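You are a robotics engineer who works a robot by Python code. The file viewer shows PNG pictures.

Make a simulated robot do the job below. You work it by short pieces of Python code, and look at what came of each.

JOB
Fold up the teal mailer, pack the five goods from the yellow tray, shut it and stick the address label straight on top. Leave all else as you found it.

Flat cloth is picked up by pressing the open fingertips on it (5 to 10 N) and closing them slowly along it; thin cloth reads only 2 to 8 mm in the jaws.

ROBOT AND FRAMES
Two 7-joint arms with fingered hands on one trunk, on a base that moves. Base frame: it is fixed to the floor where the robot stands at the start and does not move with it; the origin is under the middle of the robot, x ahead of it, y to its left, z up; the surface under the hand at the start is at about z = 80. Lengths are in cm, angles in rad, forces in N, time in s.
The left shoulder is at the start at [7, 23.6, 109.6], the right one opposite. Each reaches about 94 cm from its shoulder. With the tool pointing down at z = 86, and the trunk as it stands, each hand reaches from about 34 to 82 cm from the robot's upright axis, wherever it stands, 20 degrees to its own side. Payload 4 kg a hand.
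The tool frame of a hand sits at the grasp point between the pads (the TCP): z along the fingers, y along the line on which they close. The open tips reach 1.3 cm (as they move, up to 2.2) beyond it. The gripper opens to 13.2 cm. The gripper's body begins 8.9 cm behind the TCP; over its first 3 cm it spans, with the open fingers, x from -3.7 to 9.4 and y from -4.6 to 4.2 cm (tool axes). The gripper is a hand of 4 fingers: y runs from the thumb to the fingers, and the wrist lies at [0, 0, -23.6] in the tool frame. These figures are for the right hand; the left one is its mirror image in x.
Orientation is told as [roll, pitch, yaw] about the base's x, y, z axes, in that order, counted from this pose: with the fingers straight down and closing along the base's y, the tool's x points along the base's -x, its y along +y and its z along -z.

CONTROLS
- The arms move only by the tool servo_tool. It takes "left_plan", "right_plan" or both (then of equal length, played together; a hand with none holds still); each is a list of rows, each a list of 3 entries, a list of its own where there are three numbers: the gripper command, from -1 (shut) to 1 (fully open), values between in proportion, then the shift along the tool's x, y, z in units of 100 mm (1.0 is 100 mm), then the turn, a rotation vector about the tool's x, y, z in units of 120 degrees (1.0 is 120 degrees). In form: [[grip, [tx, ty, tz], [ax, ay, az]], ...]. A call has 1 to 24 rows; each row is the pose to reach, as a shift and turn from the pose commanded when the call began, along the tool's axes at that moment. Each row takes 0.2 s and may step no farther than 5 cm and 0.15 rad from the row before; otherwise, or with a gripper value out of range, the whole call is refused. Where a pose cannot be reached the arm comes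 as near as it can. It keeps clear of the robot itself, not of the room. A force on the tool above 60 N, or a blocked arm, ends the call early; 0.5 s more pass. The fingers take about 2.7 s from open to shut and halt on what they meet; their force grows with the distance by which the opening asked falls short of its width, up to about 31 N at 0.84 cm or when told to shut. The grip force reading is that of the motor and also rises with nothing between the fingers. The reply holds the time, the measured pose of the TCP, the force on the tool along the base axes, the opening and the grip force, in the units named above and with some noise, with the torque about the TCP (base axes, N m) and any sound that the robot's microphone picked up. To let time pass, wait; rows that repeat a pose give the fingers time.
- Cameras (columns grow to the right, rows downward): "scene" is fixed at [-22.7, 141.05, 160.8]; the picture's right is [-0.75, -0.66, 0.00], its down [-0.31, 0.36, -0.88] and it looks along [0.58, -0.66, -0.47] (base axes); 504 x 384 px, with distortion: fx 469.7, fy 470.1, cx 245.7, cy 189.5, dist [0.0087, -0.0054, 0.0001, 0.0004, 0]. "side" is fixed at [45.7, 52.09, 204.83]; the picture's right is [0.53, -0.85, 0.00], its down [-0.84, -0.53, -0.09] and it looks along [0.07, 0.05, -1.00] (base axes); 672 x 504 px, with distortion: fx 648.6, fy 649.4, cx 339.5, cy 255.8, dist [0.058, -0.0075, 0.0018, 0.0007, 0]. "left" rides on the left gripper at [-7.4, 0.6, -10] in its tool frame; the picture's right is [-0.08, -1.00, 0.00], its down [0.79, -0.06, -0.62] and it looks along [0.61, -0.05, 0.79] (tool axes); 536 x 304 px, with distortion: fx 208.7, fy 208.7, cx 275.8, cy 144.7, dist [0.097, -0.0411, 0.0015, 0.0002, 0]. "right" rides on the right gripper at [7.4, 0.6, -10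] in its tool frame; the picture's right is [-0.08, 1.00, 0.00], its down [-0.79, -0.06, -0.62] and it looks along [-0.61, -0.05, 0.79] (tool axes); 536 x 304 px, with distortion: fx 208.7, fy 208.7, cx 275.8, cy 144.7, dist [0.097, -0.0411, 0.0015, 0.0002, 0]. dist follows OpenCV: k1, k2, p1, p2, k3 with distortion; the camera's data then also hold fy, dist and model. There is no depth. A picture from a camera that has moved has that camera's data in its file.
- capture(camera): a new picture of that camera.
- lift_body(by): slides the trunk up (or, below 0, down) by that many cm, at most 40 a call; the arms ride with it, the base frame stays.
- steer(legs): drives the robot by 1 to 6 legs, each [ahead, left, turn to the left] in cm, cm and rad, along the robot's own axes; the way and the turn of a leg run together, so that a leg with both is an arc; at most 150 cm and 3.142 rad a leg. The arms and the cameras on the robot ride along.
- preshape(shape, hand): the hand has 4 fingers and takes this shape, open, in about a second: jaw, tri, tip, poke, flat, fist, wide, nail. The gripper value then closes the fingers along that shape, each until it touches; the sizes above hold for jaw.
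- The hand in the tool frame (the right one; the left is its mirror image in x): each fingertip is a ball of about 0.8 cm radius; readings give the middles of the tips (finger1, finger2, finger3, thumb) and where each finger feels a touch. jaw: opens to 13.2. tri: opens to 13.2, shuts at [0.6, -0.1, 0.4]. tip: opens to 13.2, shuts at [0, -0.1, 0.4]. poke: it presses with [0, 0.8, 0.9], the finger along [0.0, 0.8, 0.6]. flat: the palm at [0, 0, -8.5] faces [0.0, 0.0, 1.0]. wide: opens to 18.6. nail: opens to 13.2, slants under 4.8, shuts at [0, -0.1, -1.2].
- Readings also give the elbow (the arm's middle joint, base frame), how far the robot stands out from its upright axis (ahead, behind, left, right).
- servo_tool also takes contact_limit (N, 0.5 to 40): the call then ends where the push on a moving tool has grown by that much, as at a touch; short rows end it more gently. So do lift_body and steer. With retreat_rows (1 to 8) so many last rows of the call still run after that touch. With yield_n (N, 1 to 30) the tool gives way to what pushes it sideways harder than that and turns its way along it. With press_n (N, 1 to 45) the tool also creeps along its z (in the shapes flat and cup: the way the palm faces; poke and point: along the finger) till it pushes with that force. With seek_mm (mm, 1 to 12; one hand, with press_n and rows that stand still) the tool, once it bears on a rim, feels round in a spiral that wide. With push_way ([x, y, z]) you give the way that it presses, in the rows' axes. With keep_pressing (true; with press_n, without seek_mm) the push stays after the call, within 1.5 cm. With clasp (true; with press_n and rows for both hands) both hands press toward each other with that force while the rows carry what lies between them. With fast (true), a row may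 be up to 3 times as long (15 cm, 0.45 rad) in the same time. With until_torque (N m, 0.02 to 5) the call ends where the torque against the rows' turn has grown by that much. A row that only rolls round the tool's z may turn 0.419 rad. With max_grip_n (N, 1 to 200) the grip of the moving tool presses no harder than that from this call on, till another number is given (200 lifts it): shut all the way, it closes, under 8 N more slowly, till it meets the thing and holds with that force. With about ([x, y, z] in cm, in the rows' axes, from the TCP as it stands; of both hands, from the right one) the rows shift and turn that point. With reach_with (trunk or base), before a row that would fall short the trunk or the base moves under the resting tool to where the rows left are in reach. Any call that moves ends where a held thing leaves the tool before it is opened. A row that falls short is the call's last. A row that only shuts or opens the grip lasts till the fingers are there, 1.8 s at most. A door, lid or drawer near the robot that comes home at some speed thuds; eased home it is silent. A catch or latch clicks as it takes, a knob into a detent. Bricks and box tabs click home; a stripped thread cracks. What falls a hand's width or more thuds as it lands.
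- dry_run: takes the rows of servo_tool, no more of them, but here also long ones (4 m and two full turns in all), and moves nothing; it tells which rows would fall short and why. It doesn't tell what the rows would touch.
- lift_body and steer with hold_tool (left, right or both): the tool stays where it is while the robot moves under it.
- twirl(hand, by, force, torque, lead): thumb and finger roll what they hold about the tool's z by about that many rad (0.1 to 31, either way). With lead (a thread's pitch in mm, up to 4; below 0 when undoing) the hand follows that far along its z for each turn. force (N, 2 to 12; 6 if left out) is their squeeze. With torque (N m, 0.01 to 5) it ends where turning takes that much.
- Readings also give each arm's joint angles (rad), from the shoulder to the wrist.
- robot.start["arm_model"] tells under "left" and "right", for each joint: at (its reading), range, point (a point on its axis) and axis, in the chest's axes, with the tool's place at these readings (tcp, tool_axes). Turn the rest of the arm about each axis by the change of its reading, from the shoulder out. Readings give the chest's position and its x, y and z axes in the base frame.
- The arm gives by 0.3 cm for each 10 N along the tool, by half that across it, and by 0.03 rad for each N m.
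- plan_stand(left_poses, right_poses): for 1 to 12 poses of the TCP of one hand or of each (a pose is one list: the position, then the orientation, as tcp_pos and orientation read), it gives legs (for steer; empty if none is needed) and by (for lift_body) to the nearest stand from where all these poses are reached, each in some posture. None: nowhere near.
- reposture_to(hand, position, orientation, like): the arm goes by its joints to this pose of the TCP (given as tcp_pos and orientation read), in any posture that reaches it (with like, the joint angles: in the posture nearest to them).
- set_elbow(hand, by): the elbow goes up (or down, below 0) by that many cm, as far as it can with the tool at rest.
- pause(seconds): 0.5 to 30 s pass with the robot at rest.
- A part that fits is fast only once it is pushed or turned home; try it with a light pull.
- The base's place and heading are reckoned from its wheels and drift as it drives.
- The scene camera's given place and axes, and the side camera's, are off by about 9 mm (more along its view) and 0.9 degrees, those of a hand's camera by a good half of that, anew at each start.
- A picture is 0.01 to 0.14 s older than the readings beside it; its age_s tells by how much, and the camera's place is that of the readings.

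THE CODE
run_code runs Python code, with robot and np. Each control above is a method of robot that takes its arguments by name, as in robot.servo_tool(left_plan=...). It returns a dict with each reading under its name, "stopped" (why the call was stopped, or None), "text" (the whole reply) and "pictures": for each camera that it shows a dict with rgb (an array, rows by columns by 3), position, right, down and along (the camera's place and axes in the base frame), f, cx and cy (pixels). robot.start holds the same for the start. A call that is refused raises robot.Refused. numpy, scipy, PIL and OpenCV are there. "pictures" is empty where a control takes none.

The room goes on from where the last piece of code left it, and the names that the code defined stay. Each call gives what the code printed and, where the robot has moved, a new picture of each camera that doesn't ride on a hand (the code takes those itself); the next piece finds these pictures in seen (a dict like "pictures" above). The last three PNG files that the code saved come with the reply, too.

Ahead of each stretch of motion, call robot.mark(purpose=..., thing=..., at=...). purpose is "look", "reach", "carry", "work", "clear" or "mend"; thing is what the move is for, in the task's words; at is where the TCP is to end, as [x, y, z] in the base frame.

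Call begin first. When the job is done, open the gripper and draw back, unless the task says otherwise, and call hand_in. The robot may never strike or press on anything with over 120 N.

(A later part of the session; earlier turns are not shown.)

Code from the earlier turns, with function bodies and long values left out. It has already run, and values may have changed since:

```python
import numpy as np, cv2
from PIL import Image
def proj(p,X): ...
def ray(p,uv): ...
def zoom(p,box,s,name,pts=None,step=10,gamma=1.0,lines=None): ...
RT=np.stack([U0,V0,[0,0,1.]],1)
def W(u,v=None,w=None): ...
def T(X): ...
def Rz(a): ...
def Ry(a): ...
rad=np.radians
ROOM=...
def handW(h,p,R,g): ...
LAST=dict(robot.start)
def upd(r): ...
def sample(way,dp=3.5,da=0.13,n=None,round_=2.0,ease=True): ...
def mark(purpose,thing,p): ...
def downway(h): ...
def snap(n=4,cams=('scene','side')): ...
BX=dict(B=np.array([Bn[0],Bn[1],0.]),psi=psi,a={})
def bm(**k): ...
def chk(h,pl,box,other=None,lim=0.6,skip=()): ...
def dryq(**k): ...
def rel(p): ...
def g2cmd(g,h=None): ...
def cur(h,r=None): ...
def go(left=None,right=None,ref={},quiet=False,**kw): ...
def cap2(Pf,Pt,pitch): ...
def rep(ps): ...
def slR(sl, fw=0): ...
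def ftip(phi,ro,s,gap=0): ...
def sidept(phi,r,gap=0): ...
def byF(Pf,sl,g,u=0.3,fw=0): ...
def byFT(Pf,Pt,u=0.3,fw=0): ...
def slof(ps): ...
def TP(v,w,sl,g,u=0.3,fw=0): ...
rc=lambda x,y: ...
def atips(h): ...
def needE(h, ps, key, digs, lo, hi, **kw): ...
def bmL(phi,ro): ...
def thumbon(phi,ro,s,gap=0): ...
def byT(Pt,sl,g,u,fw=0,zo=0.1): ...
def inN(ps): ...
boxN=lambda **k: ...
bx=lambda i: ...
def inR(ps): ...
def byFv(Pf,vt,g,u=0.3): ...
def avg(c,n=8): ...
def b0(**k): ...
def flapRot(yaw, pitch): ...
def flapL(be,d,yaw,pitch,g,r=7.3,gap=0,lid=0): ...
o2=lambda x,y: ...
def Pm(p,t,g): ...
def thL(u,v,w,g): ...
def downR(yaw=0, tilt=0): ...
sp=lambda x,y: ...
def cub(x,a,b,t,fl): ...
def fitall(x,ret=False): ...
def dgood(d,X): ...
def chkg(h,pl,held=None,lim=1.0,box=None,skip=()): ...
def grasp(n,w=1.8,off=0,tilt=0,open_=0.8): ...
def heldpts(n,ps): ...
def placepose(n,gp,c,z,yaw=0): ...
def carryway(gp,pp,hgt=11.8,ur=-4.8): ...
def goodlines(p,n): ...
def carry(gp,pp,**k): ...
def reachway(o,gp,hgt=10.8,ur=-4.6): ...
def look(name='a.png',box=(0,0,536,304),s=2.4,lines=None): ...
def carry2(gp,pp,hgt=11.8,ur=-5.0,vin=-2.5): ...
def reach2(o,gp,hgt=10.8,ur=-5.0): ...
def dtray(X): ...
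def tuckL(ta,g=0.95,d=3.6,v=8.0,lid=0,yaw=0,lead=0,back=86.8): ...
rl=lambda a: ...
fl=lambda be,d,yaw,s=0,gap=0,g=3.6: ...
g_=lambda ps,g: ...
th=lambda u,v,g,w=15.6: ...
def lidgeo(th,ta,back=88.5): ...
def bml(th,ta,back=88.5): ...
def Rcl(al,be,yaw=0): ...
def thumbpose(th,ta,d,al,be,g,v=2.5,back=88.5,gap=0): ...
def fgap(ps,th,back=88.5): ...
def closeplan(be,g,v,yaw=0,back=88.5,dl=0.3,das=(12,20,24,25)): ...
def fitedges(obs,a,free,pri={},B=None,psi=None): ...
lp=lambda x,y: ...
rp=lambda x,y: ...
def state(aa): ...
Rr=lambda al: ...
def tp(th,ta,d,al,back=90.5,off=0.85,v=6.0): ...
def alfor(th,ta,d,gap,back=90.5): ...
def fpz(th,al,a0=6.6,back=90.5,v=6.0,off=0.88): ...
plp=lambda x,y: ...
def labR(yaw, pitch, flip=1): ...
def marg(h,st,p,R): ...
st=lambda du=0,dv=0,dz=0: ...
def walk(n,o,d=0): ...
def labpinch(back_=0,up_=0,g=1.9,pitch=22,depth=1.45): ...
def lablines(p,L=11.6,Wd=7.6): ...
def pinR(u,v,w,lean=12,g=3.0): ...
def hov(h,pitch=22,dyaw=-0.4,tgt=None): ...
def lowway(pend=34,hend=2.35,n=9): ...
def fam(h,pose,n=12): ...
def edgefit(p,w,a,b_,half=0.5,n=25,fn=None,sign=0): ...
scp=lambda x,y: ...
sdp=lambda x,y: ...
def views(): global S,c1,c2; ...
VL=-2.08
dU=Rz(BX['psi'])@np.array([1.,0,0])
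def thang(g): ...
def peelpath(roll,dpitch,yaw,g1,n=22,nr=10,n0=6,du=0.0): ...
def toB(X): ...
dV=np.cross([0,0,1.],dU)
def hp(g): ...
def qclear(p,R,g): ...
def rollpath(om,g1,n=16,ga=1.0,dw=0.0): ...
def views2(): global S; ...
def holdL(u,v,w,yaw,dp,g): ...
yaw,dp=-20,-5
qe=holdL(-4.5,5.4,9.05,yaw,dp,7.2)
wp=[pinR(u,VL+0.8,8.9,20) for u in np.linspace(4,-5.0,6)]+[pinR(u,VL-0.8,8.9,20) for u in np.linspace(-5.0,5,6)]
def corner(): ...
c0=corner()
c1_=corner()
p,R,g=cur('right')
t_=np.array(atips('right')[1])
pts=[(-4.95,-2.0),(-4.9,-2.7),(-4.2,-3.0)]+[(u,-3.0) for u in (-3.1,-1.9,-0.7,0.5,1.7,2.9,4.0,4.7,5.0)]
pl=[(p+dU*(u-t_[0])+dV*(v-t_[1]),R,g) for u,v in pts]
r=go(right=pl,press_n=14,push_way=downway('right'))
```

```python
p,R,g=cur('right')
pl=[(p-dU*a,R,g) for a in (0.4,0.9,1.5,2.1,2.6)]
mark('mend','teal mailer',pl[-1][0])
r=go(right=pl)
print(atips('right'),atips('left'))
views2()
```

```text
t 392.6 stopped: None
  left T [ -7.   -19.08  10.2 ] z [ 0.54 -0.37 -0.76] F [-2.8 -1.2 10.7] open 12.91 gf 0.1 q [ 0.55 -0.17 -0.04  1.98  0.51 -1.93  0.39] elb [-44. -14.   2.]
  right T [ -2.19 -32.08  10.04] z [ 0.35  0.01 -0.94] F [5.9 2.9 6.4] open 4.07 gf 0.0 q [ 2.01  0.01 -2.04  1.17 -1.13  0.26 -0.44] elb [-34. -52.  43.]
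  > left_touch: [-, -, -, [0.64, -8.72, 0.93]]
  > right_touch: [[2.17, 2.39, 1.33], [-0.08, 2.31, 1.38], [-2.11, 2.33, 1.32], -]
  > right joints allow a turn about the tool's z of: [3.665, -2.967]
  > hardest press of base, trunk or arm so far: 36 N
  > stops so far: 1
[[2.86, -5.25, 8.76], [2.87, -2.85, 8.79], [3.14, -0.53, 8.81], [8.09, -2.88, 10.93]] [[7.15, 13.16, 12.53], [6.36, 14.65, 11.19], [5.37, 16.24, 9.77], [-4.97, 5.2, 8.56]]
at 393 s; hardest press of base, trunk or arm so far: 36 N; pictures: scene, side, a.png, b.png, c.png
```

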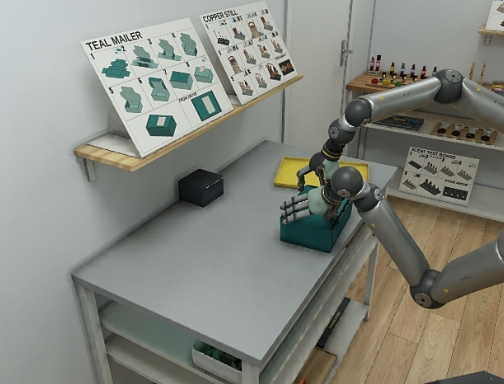

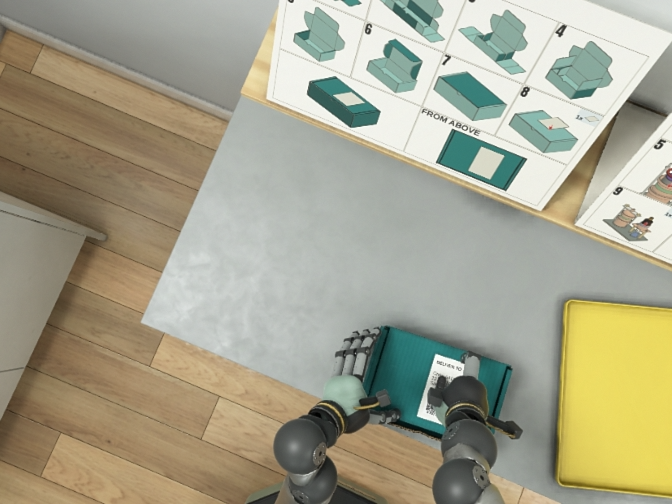

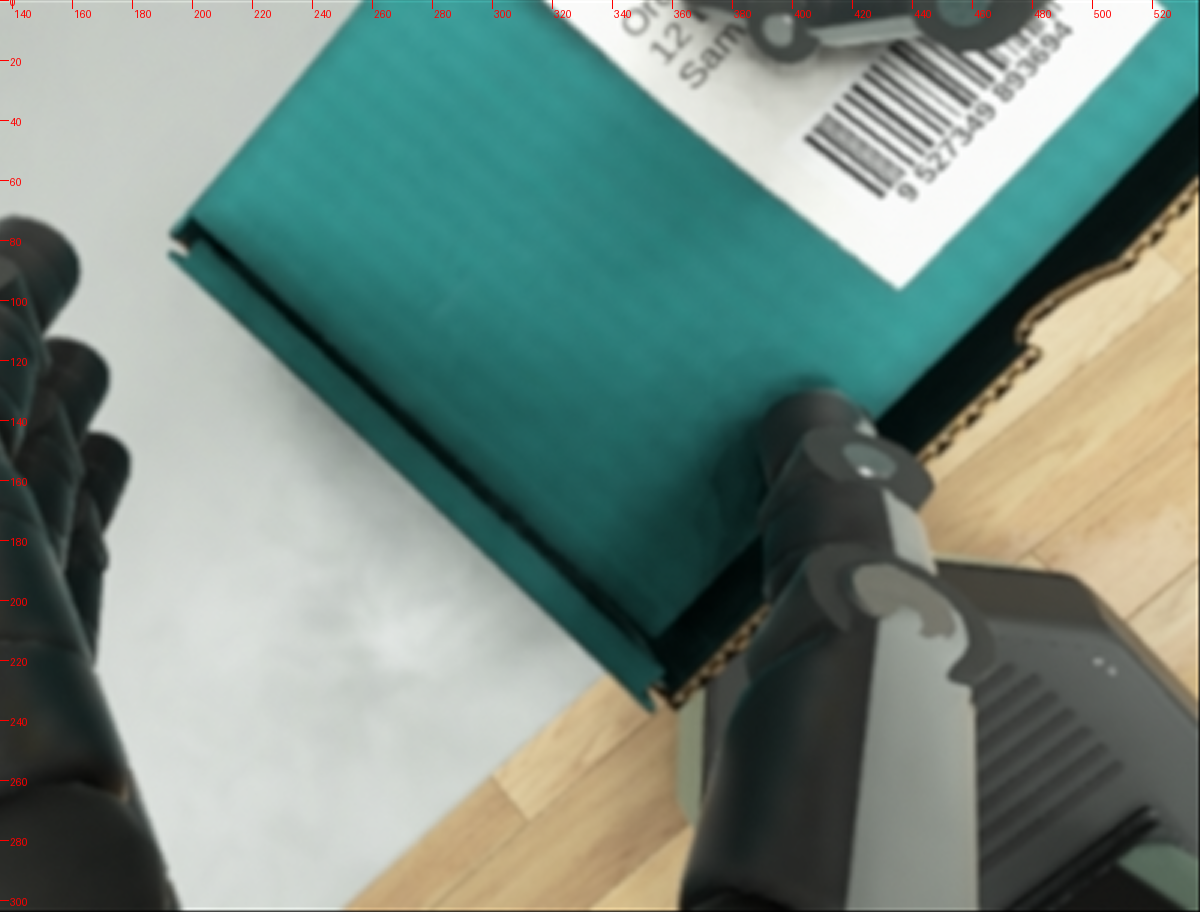

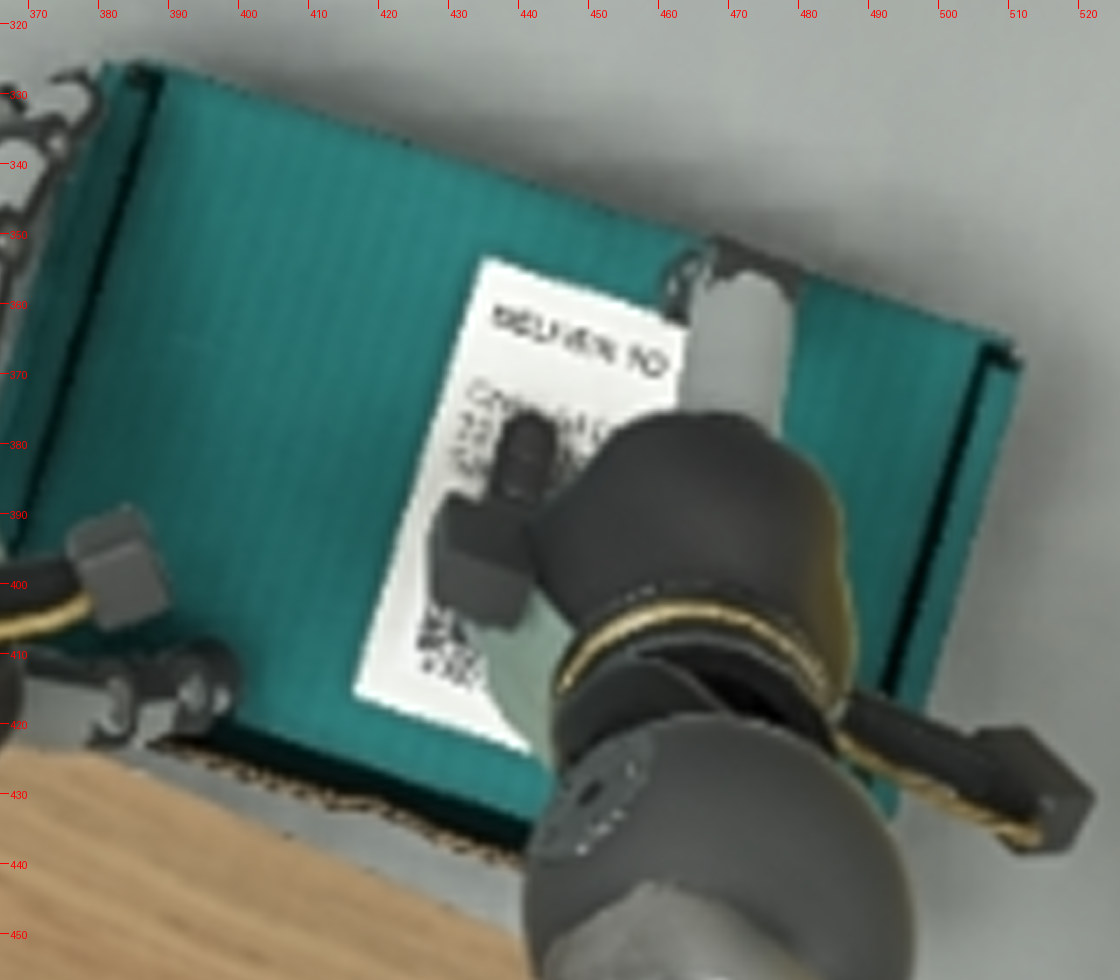

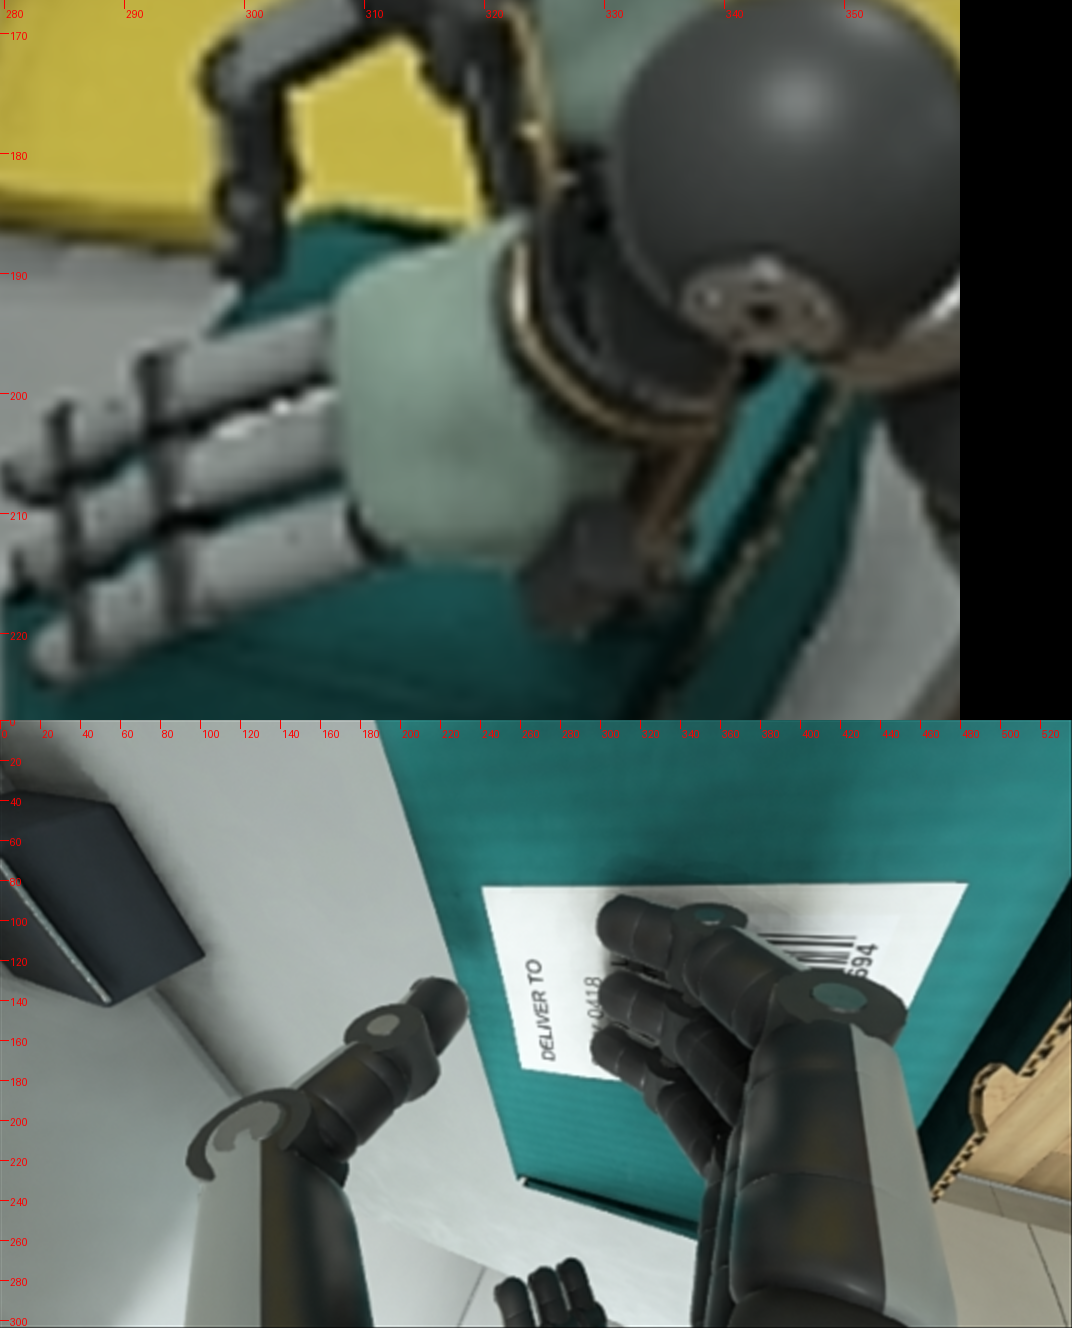

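```python
pL,RL,gL=cur('left'); pR,RR,gR=cur('right'); ez=np.array([0,0,1.])
Ls=[(pL+ez*a,RL,gL) for a in (0.5,1.5,3.0,4.5,5.0,5.0)]
Rs=[(pR+ez*a,RR,gR) for a in (0,0,0.4,1.4,3.0,4.0)]
mark('clear','teal mailer',Rs[-1][0])
r=go(left=Ls,right=Rs)
print(atips('right'),atips('left'))
views2()
```

```text
t 395.1 stopped: None
  left T [ -6.97 -19.3   14.78] z [ 0.55 -0.35 -0.76] F [0.5 0.4 0.3] open 12.72 gf 0.0 q [ 0.64 -0.12 -0.09  1.99  0.49 -2.01  0.48] elb [-41. -12.   4.]
  right T [ -2.38 -32.26  13.6 ] z [ 0.35  0.02 -0.94] F [ 0.6 -0.5 -0.5] open 4.49 gf 0.1 q [ 2.06  0.   -2.02  1.15 -1.18  0.31 -0.47] elb [-34. -53.  45.]
  > left joints allow a turn about the tool's z of: [1.047, -2.443]
  > right joints allow a turn about the tool's z of: [3.665, -2.967]
  > hardest press of base, trunk or arm so far: 36 N
  > stops so far: 1
[[2.12, -5.4, 11.97], [2.13, -2.97, 12.07], [2.18, -0.68, 12.18], [7.89, -3.05, 14.47]] [[7.14, 12.87, 17.29], [6.37, 14.39, 15.98], [5.41, 16.02, 14.58], [-4.39, 5.28, 12.9]]
at 395 s; hardest press of base, trunk or arm so far: 36 N; pictures: scene, side, a.png, b.png, c.png
```

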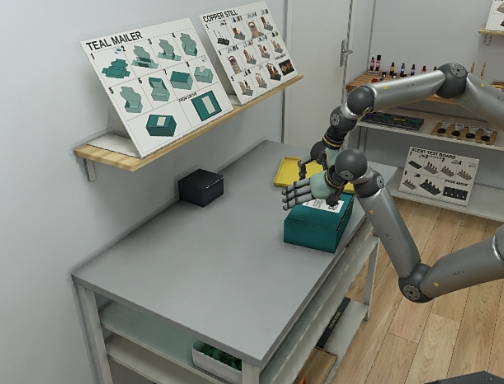

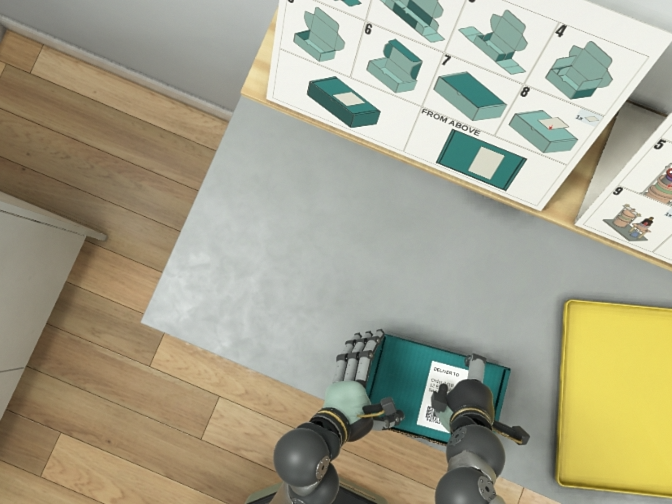

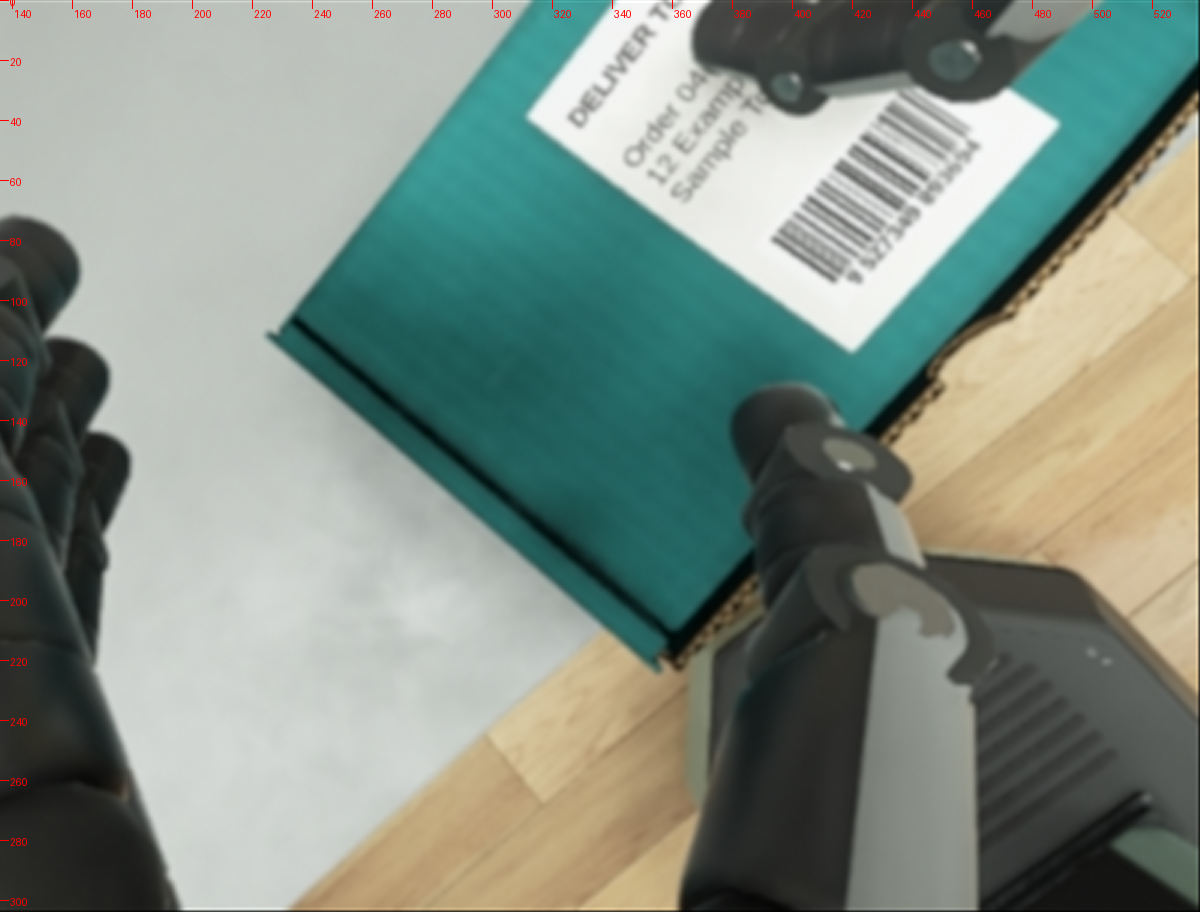

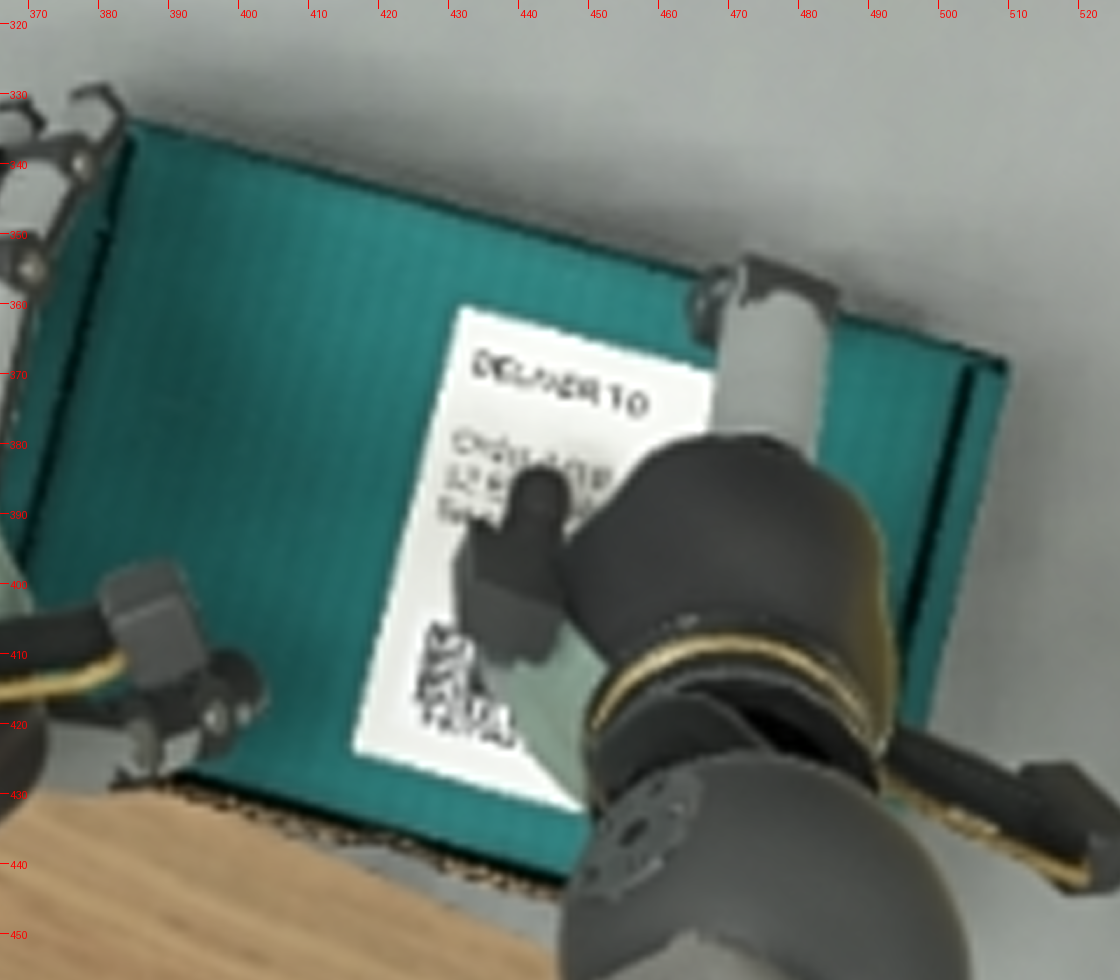

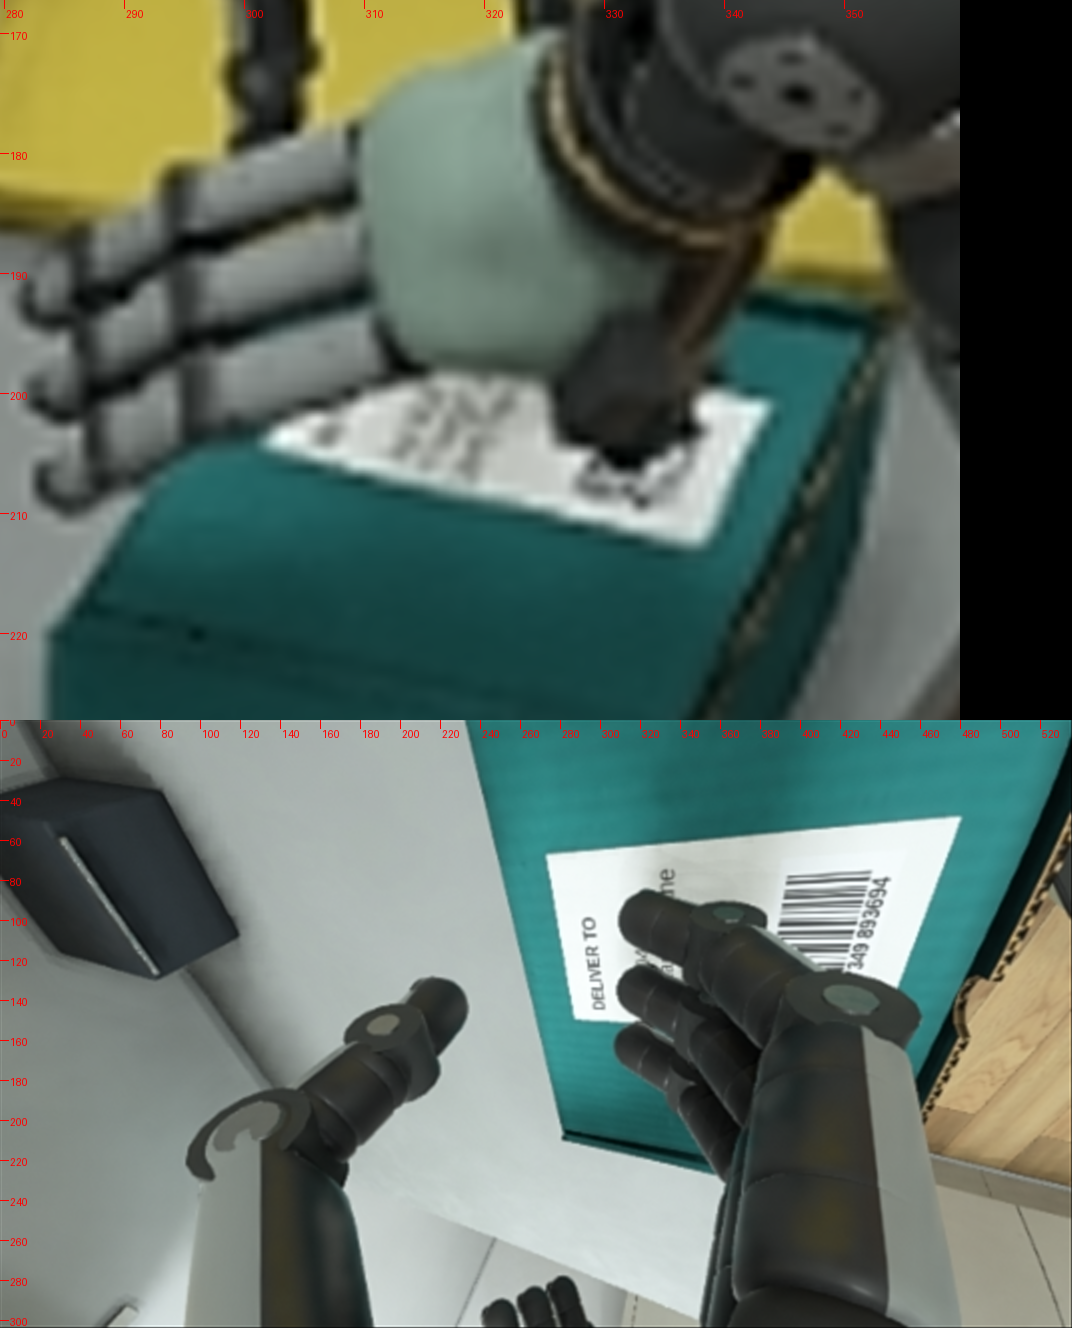

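```python
S=snap(8,('left','scene','side','right'))
def onplane(P_,uv,w):
    d=ray(P_,np.array(uv,float))[0]; o=P_['position']; return T(o+d*((80+w-o[2])/d[2]))
NLc=onplane(S['left'],(420.3,117.3),8.05); FLc=onplane(S['left'],(311.3,39.3),8.05); NRc=onplane(S['left'],(489.3,41.3),8.05)
print(NLc.round(2),FLc.round(2),NRc.round(2)); psi=np.arctan2(*(FLc-NLc)[[1,0]]); print(np.degrees(psi))
BX['psi']=psi; BX['B']=(NLc+FLc)/2-Rz(psi)@np.array([0.05,1.65,0]); BX['B'][2]=0; dU=Rz(psi)@np.array([1.,0,0]); dV=np.cross([0,0,1.],dU); print(BX)
gr=lambda im:im[...,1]
def ef(nm,cam,w,a,b,**k):
    try: print(cam,nm,edgefit(S[cam],w,a,b,**k))
    except Exception as e: print(cam,nm,'fail')
ef('label left','left',8.05,(-5,1.65),(5,1.65)); ef('label near','left',8.05,(-5.7,-5),(-5.7,1)); ef('lid back','left',8.0,(7.85,1),(7.85,10),half=0.7); ef('lid left','left',8.0,(-6,10.7),(6,10.7),half=0.3,fn=gr,sign=-1); ef('lid front','left',8.0,(-7.4,-7),(-7.4,1),half=0.4,fn=gr,sign=1)
ef('label right','right',8.05,(-5,-5.9),(5,-5.9)); ef('label far','right',8.05,(5.8,-5.3),(5.8,1)); ef('lid back','right',8.0,(7.85,-8),(7.85,9),half=0.7)
ef('label left','side',8.05,(-5,1.65),(5,1.65)); ef('lid back','side',8.0,(7.85,-1),(7.85,10),half=0.7)
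print('box front corners T',rel([-8.1,12.3,0]).round(1),rel([-8.1,-12.3,0]).round(1)); print({k:(np.round(v[0],1).tolist(),np.round(v[1],1).tolist()) for k,v in ROOM.items()})
tview_ok=True
zoom(S['left'],(200,0,536,240),3.5,'a.png',step=20); zoom(S['right'],(220,0,536,240),3.5,'b.png',step=20)
pL,RL,gL=cur('left'); pR,RR,gR=cur('right')
eL=(pL+np.array([-7,14,9.]),Rz(rad(10))@Ry(rad(-22))@RL,7.4); eR=(pR+np.array([-10,-14,11.]),RR,9.5)
PL=sample([cur('left'),eL],n=8); PR=sample([cur('right'),(pR+np.array([-1.5,-2,5.]),RR,5.0),eR],n=8)
chk('left',PL,bm(),lim=2.5); chk('right',PR,bm(),other=lambda i:handW('left',*PL[i]),lim=2.5); print(dryq(left=PL,right=PR)); print([round(g2cmd(q[2],'right'),2) for q in PR],g2cmd(7.4,'left'))
```

```text
[-13.02 -28.38   8.05] [ -1.77 -27.13   8.05] [-12.13 -35.77   8.05]
6.356332305361568
{'B': array([ -7.261, -29.404,   0.   ]), 'psi': np.float64(0.11093892707944097), 'a': {'front': 88.5, 'back': 89.5, 'lid': 91, 'earBL': 90, 'earFL': 90, 'sideL': 89, 'rollL': 180, 'earBR': 90, 'earFR': 90, 'sideR': 88.5, 'rollR': 180, 'dustR': 93, 'tuck': 87, 'dustL': 94}}
left label left (array([-0.  ,  1.67]), -0.23, 0.007)
left label near (array([-5.59, -2.  ]), 0.56, 0.004)
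left lid back (array([7.82, 5.5 ]), 0.27, 0.004)
left lid left (array([ 0.  , 10.58]), 0.53, 0.024)
left lid front (array([-7.58, -3.  ]), -0.44, 0.086)
right label right (array([-0.  , -6.08]), 1.5, 0.006)
right label far (array([ 6.09, -2.15]), 0.83, 0.011)
right lid back (array([8.15, 0.5 ]), 0.46, 0.009)
side label left (array([0.  , 1.49]), 0.99, 0.018)
side lid back (array([8.12, 4.5 ]), 0.9, 0.018)
box front corners T [-16.7 -18.1   0. ] [-13.9 -42.5   0. ]
{'table': ([-17.0, -86.0, -3.0], [43.5, 25.7, 0.0]), 'shelf': ([23.4, -100.0, 31.3], [44.0, 16.8, 70.0]), 'printer': ([31.7, -33.7, 0.0], [43.0, -21.8, 7.1]), 'counter': ([-150.0, 64.0, -80.0], [-5.0, 130.0, 10.8]), 'stove': ([-60, 85, 0], [-10, 130, 30])}
left 8 rows; near: []
right 8 rows; near: []
every row is in reach
[-0.43, -0.23, -0.03, 0.17, 0.36, 0.56, 0.76, 0.86] 1.0
at 395 s; hardest press of base, trunk or arm so far: 36 N; pictures: scene, side, a.png, b.png
```

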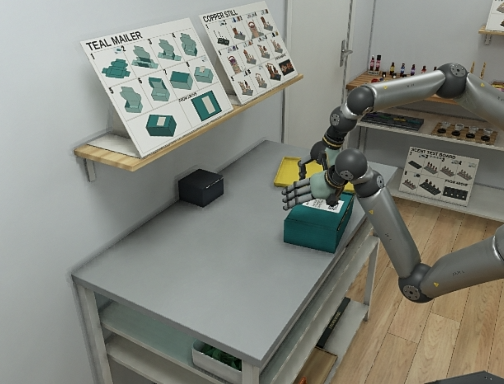

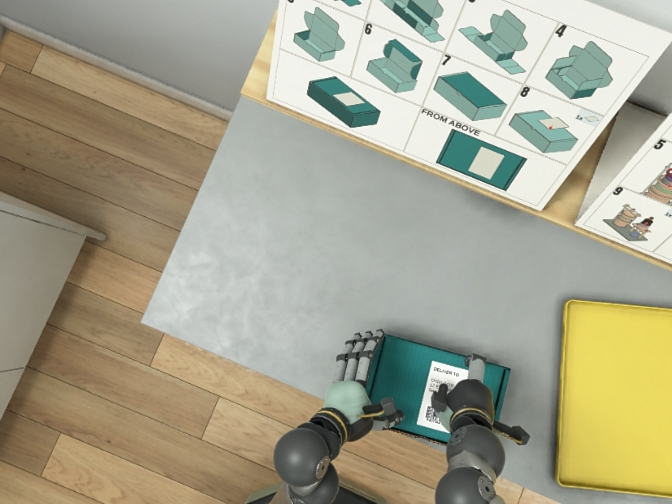

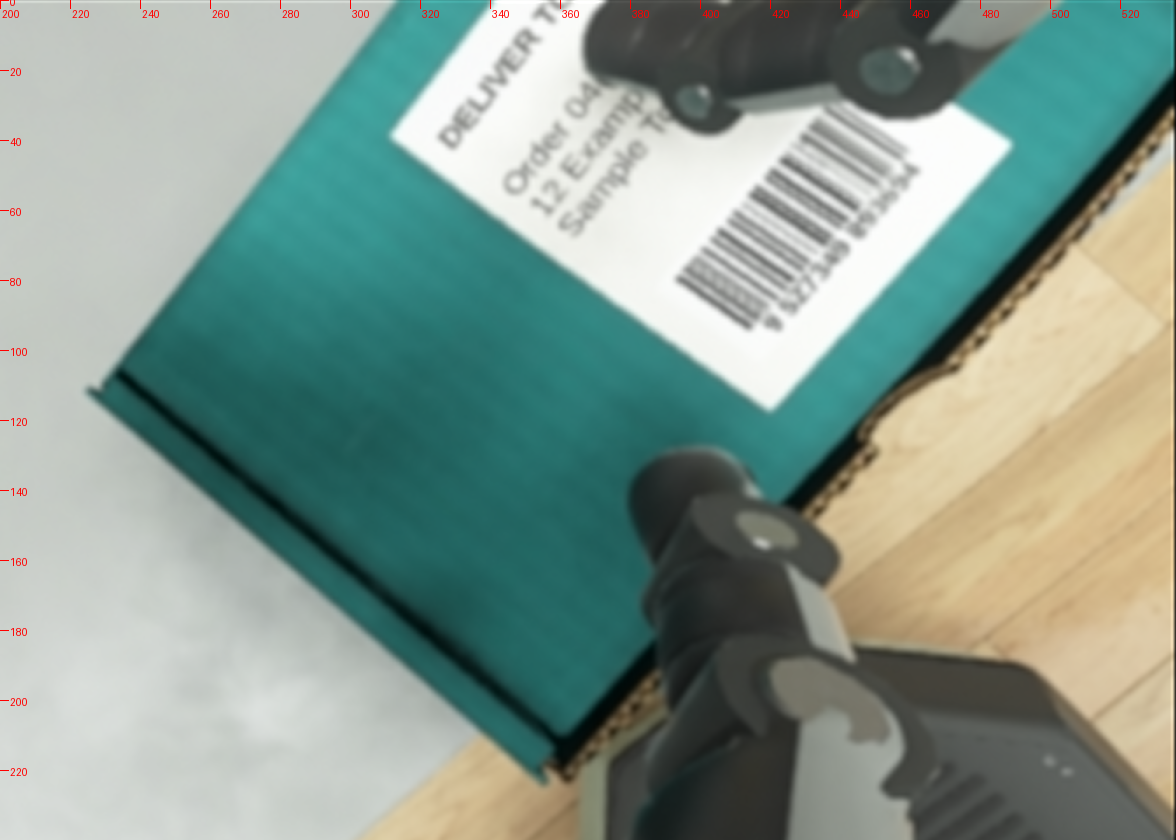

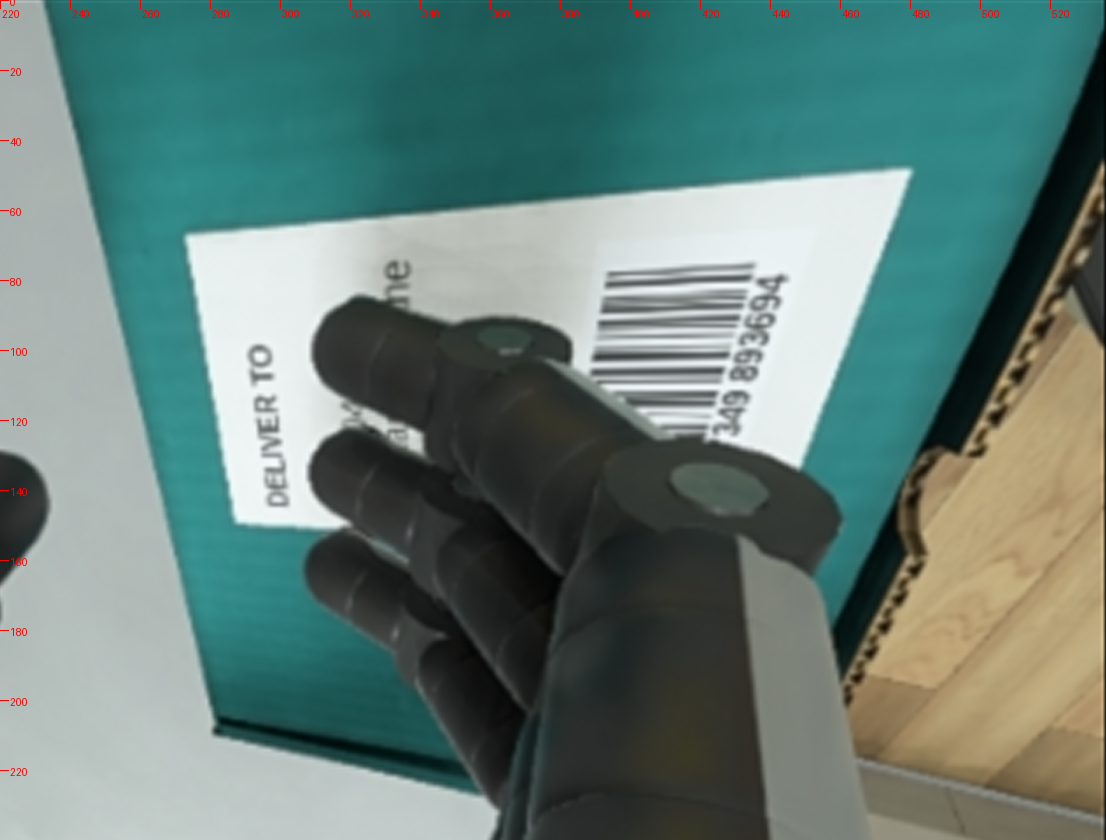

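```python
eR=(eR[0],eR[1],10.4); print(g2cmd(10.4,'right'))
PR=sample([cur('right'),(pR+np.array([-1.5,-2,5.]),RR,5.0),eR],n=10); PL=sample([cur('left'),eL],n=10)
mark('clear','teal mailer',eR[0])
r=go(left=PL,right=PR)
r=upd(robot.pause(seconds=2.0)); print(LAST['left_grip_width'],LAST['right_grip_width'])
S=snap(8,('left','scene','side','right'))
c2=proj(S['side'],W(-7,-29.4,8))[0]; zoom(S['side'],(c2[0]-95,c2[1]-80,c2[0]+95,c2[1]+80),6,'a.png',step=10)
c1=proj(S['scene'],W(-7,-29.4,5))[0]; zoom(S['scene'],(c1[0]-65,c1[1]-65,c1[0]+65,c1[1]+45),9,'b.png',step=10)
im=Image.new('RGB',(1072,1216)); im.paste(zoom(S['left'],(0,0,536,304),2,None,step=0),(0,0)); im.paste(zoom(S['right'],(0,0,536,304),2,None,step=0),(0,608)); im.save('c.png')
```

```text
1.0
t 397.5 stopped: None
  left T [-14.11  -5.3   23.82] z [ 0.84 -0.21 -0.5 ] F [0.5 0.  0. ] open 13.17 gf 0.1 q [ 0.6  -0.16  0.25  2.43  0.28 -2.02  0.36] elb [-42. -13.   3.]
  right T [-12.28 -46.25  24.47] z [ 0.35  0.02 -0.94] F [-0.9 -0.3 -0.1] open 8.95 gf 0.0 q [ 2.42  0.45 -2.04  1.69 -1.25  0.42 -0.44] elb [-44. -67.  53.]
  > left joints allow a turn about the tool's z of: [1.745, -2.618]
  > right joints allow a turn about the tool's z of: [3.491, -2.793]
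  > hardest press of base, trunk or arm so far: 36 N
  > stops so far: 1
13.17 18.42
at 400 s; hardest press of base, trunk or arm so far: 36 N; pictures: scene, side, a.png, b.png, c.png
```

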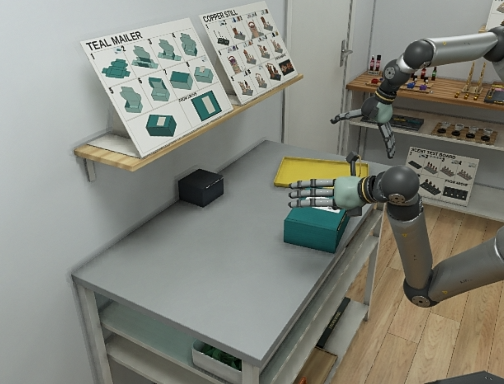

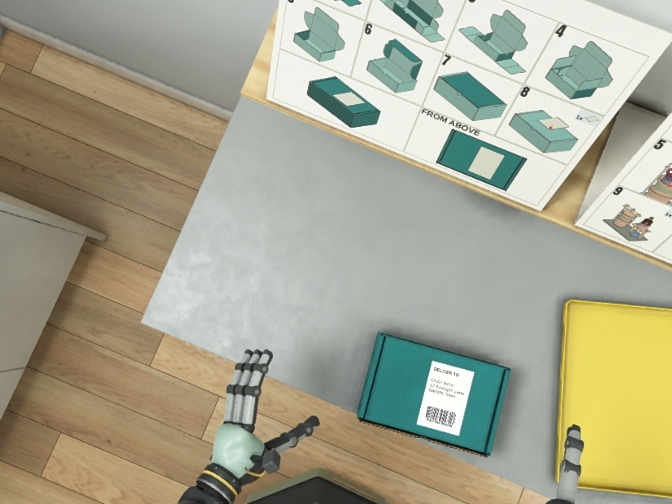

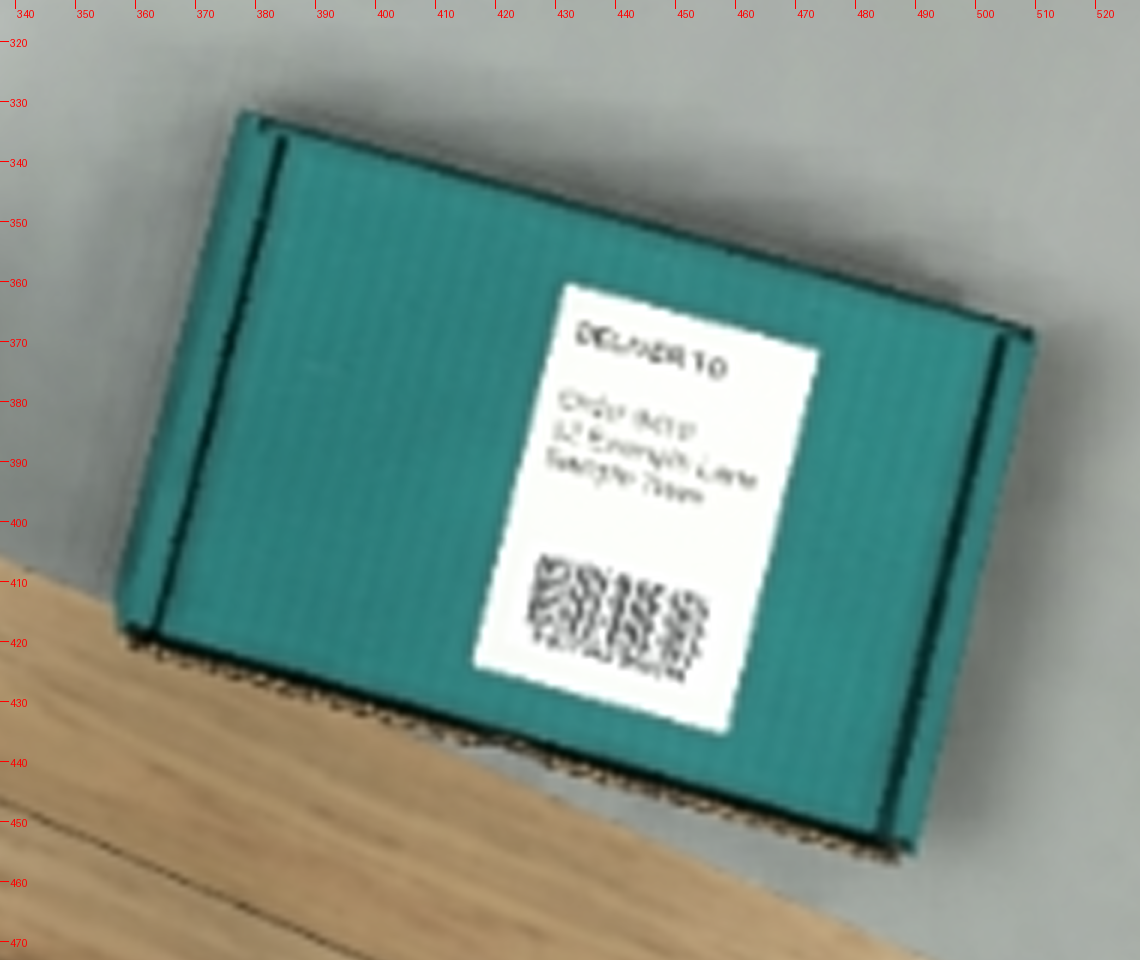

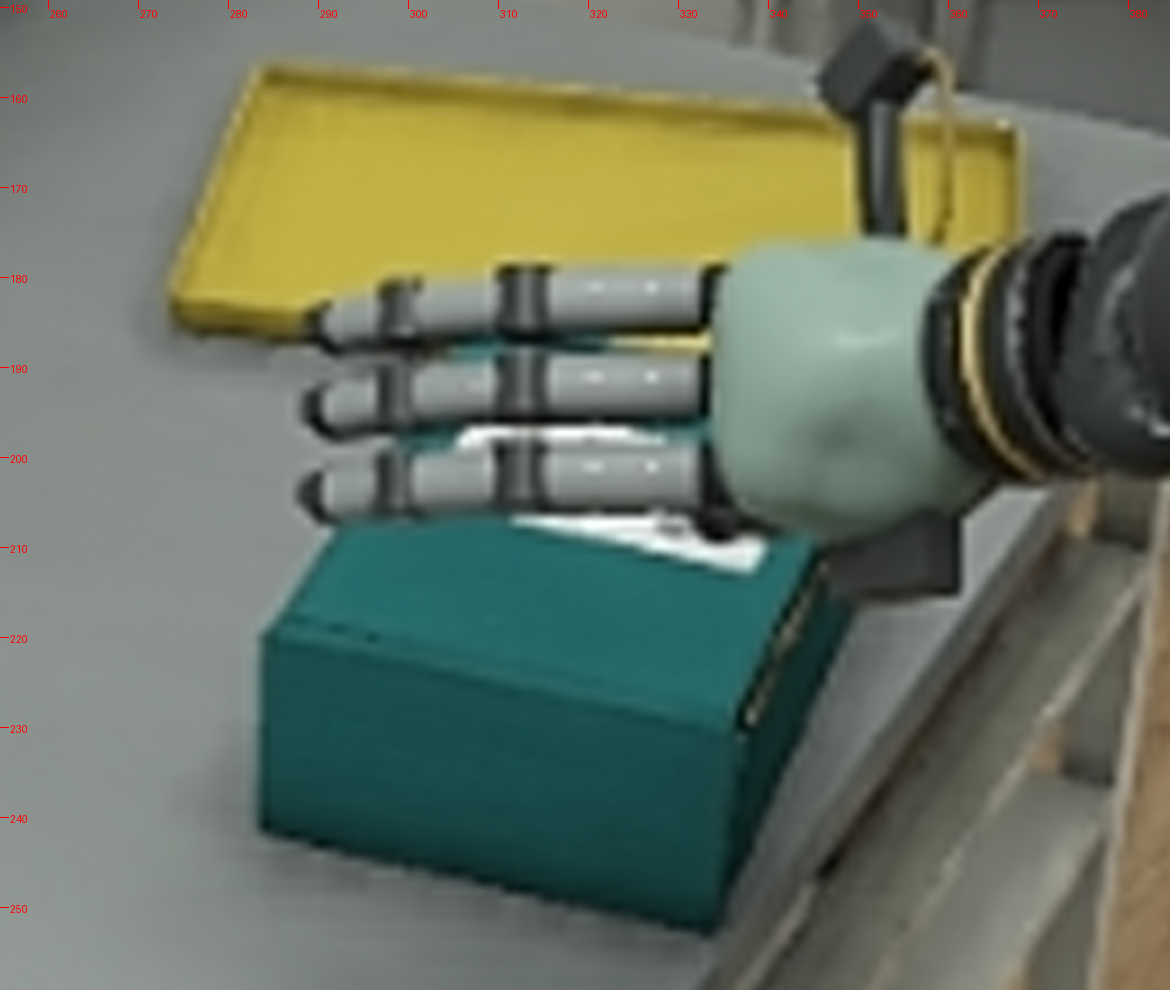

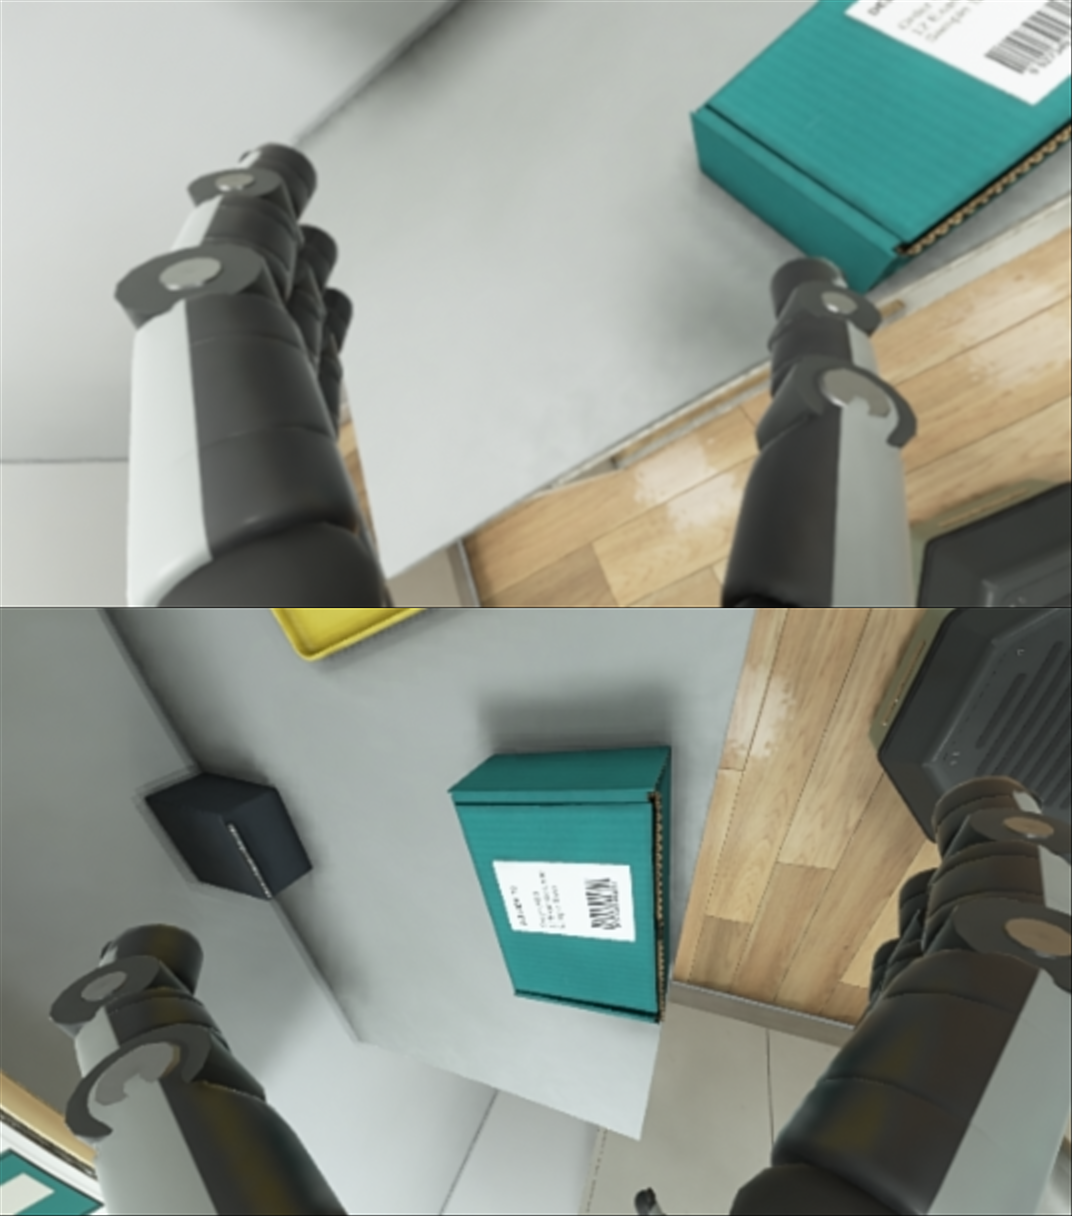

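```python
st0=robot.start['pictures']
im=Image.new('RGB',(1344,504+512))
im.paste(Image.fromarray(st0['side']['rgb']),(0,0)); im.paste(Image.fromarray(S['side']['rgb']),(672,0))
im.paste(Image.fromarray(st0['scene']['rgb']).resize((672,512)),(0,504)); im.paste(Image.fromarray(S['scene']['rgb']).resize((672,512)),(672,504)); im.save('a.png')
for nm,a,b in (('label left',(-5,1.5),(5,1.5)),('label right',(-5,-6.1),(5,-6.1)),('label far',(6,-5.3),(6,1)),('label near',(-5.6,-5.3),(-5.6,1))): ef(nm,'side',8.05,a,b)
ef('lid back','side',8.0,(8.1,-10),(8.1,10),half=0.7); ef('box right','side',7.9,(-6.5,-12.3),(6.5,-12.3),half=0.6); ef('box left','side',7.9,(-6.5,12.3),(6.5,12.3),half=0.8)
zoom(S['side'],(400,90,620,205),5,'b.png',step=0)
```

```text
side label left (array([0. , 1.5]), 0.98, 0.017)
side label right (array([ 0.  , -6.16]), 0.93, 0.017)
side label far (array([ 5.85, -2.15]), 1.35, 0.019)
side label near (array([-5.57, -2.15]), 1.33, 0.017)
side lid back (array([ 8.2, -0. ]), 0.89, 0.019)
side box right (array([  0.  , -12.32]), 1.01, 0.027)
side box left (array([ 0.  , 12.15]), 0.93, 0.019)
at 400 s; hardest press of base, trunk or arm so far: 36 N; pictures: a.png, b.png
```

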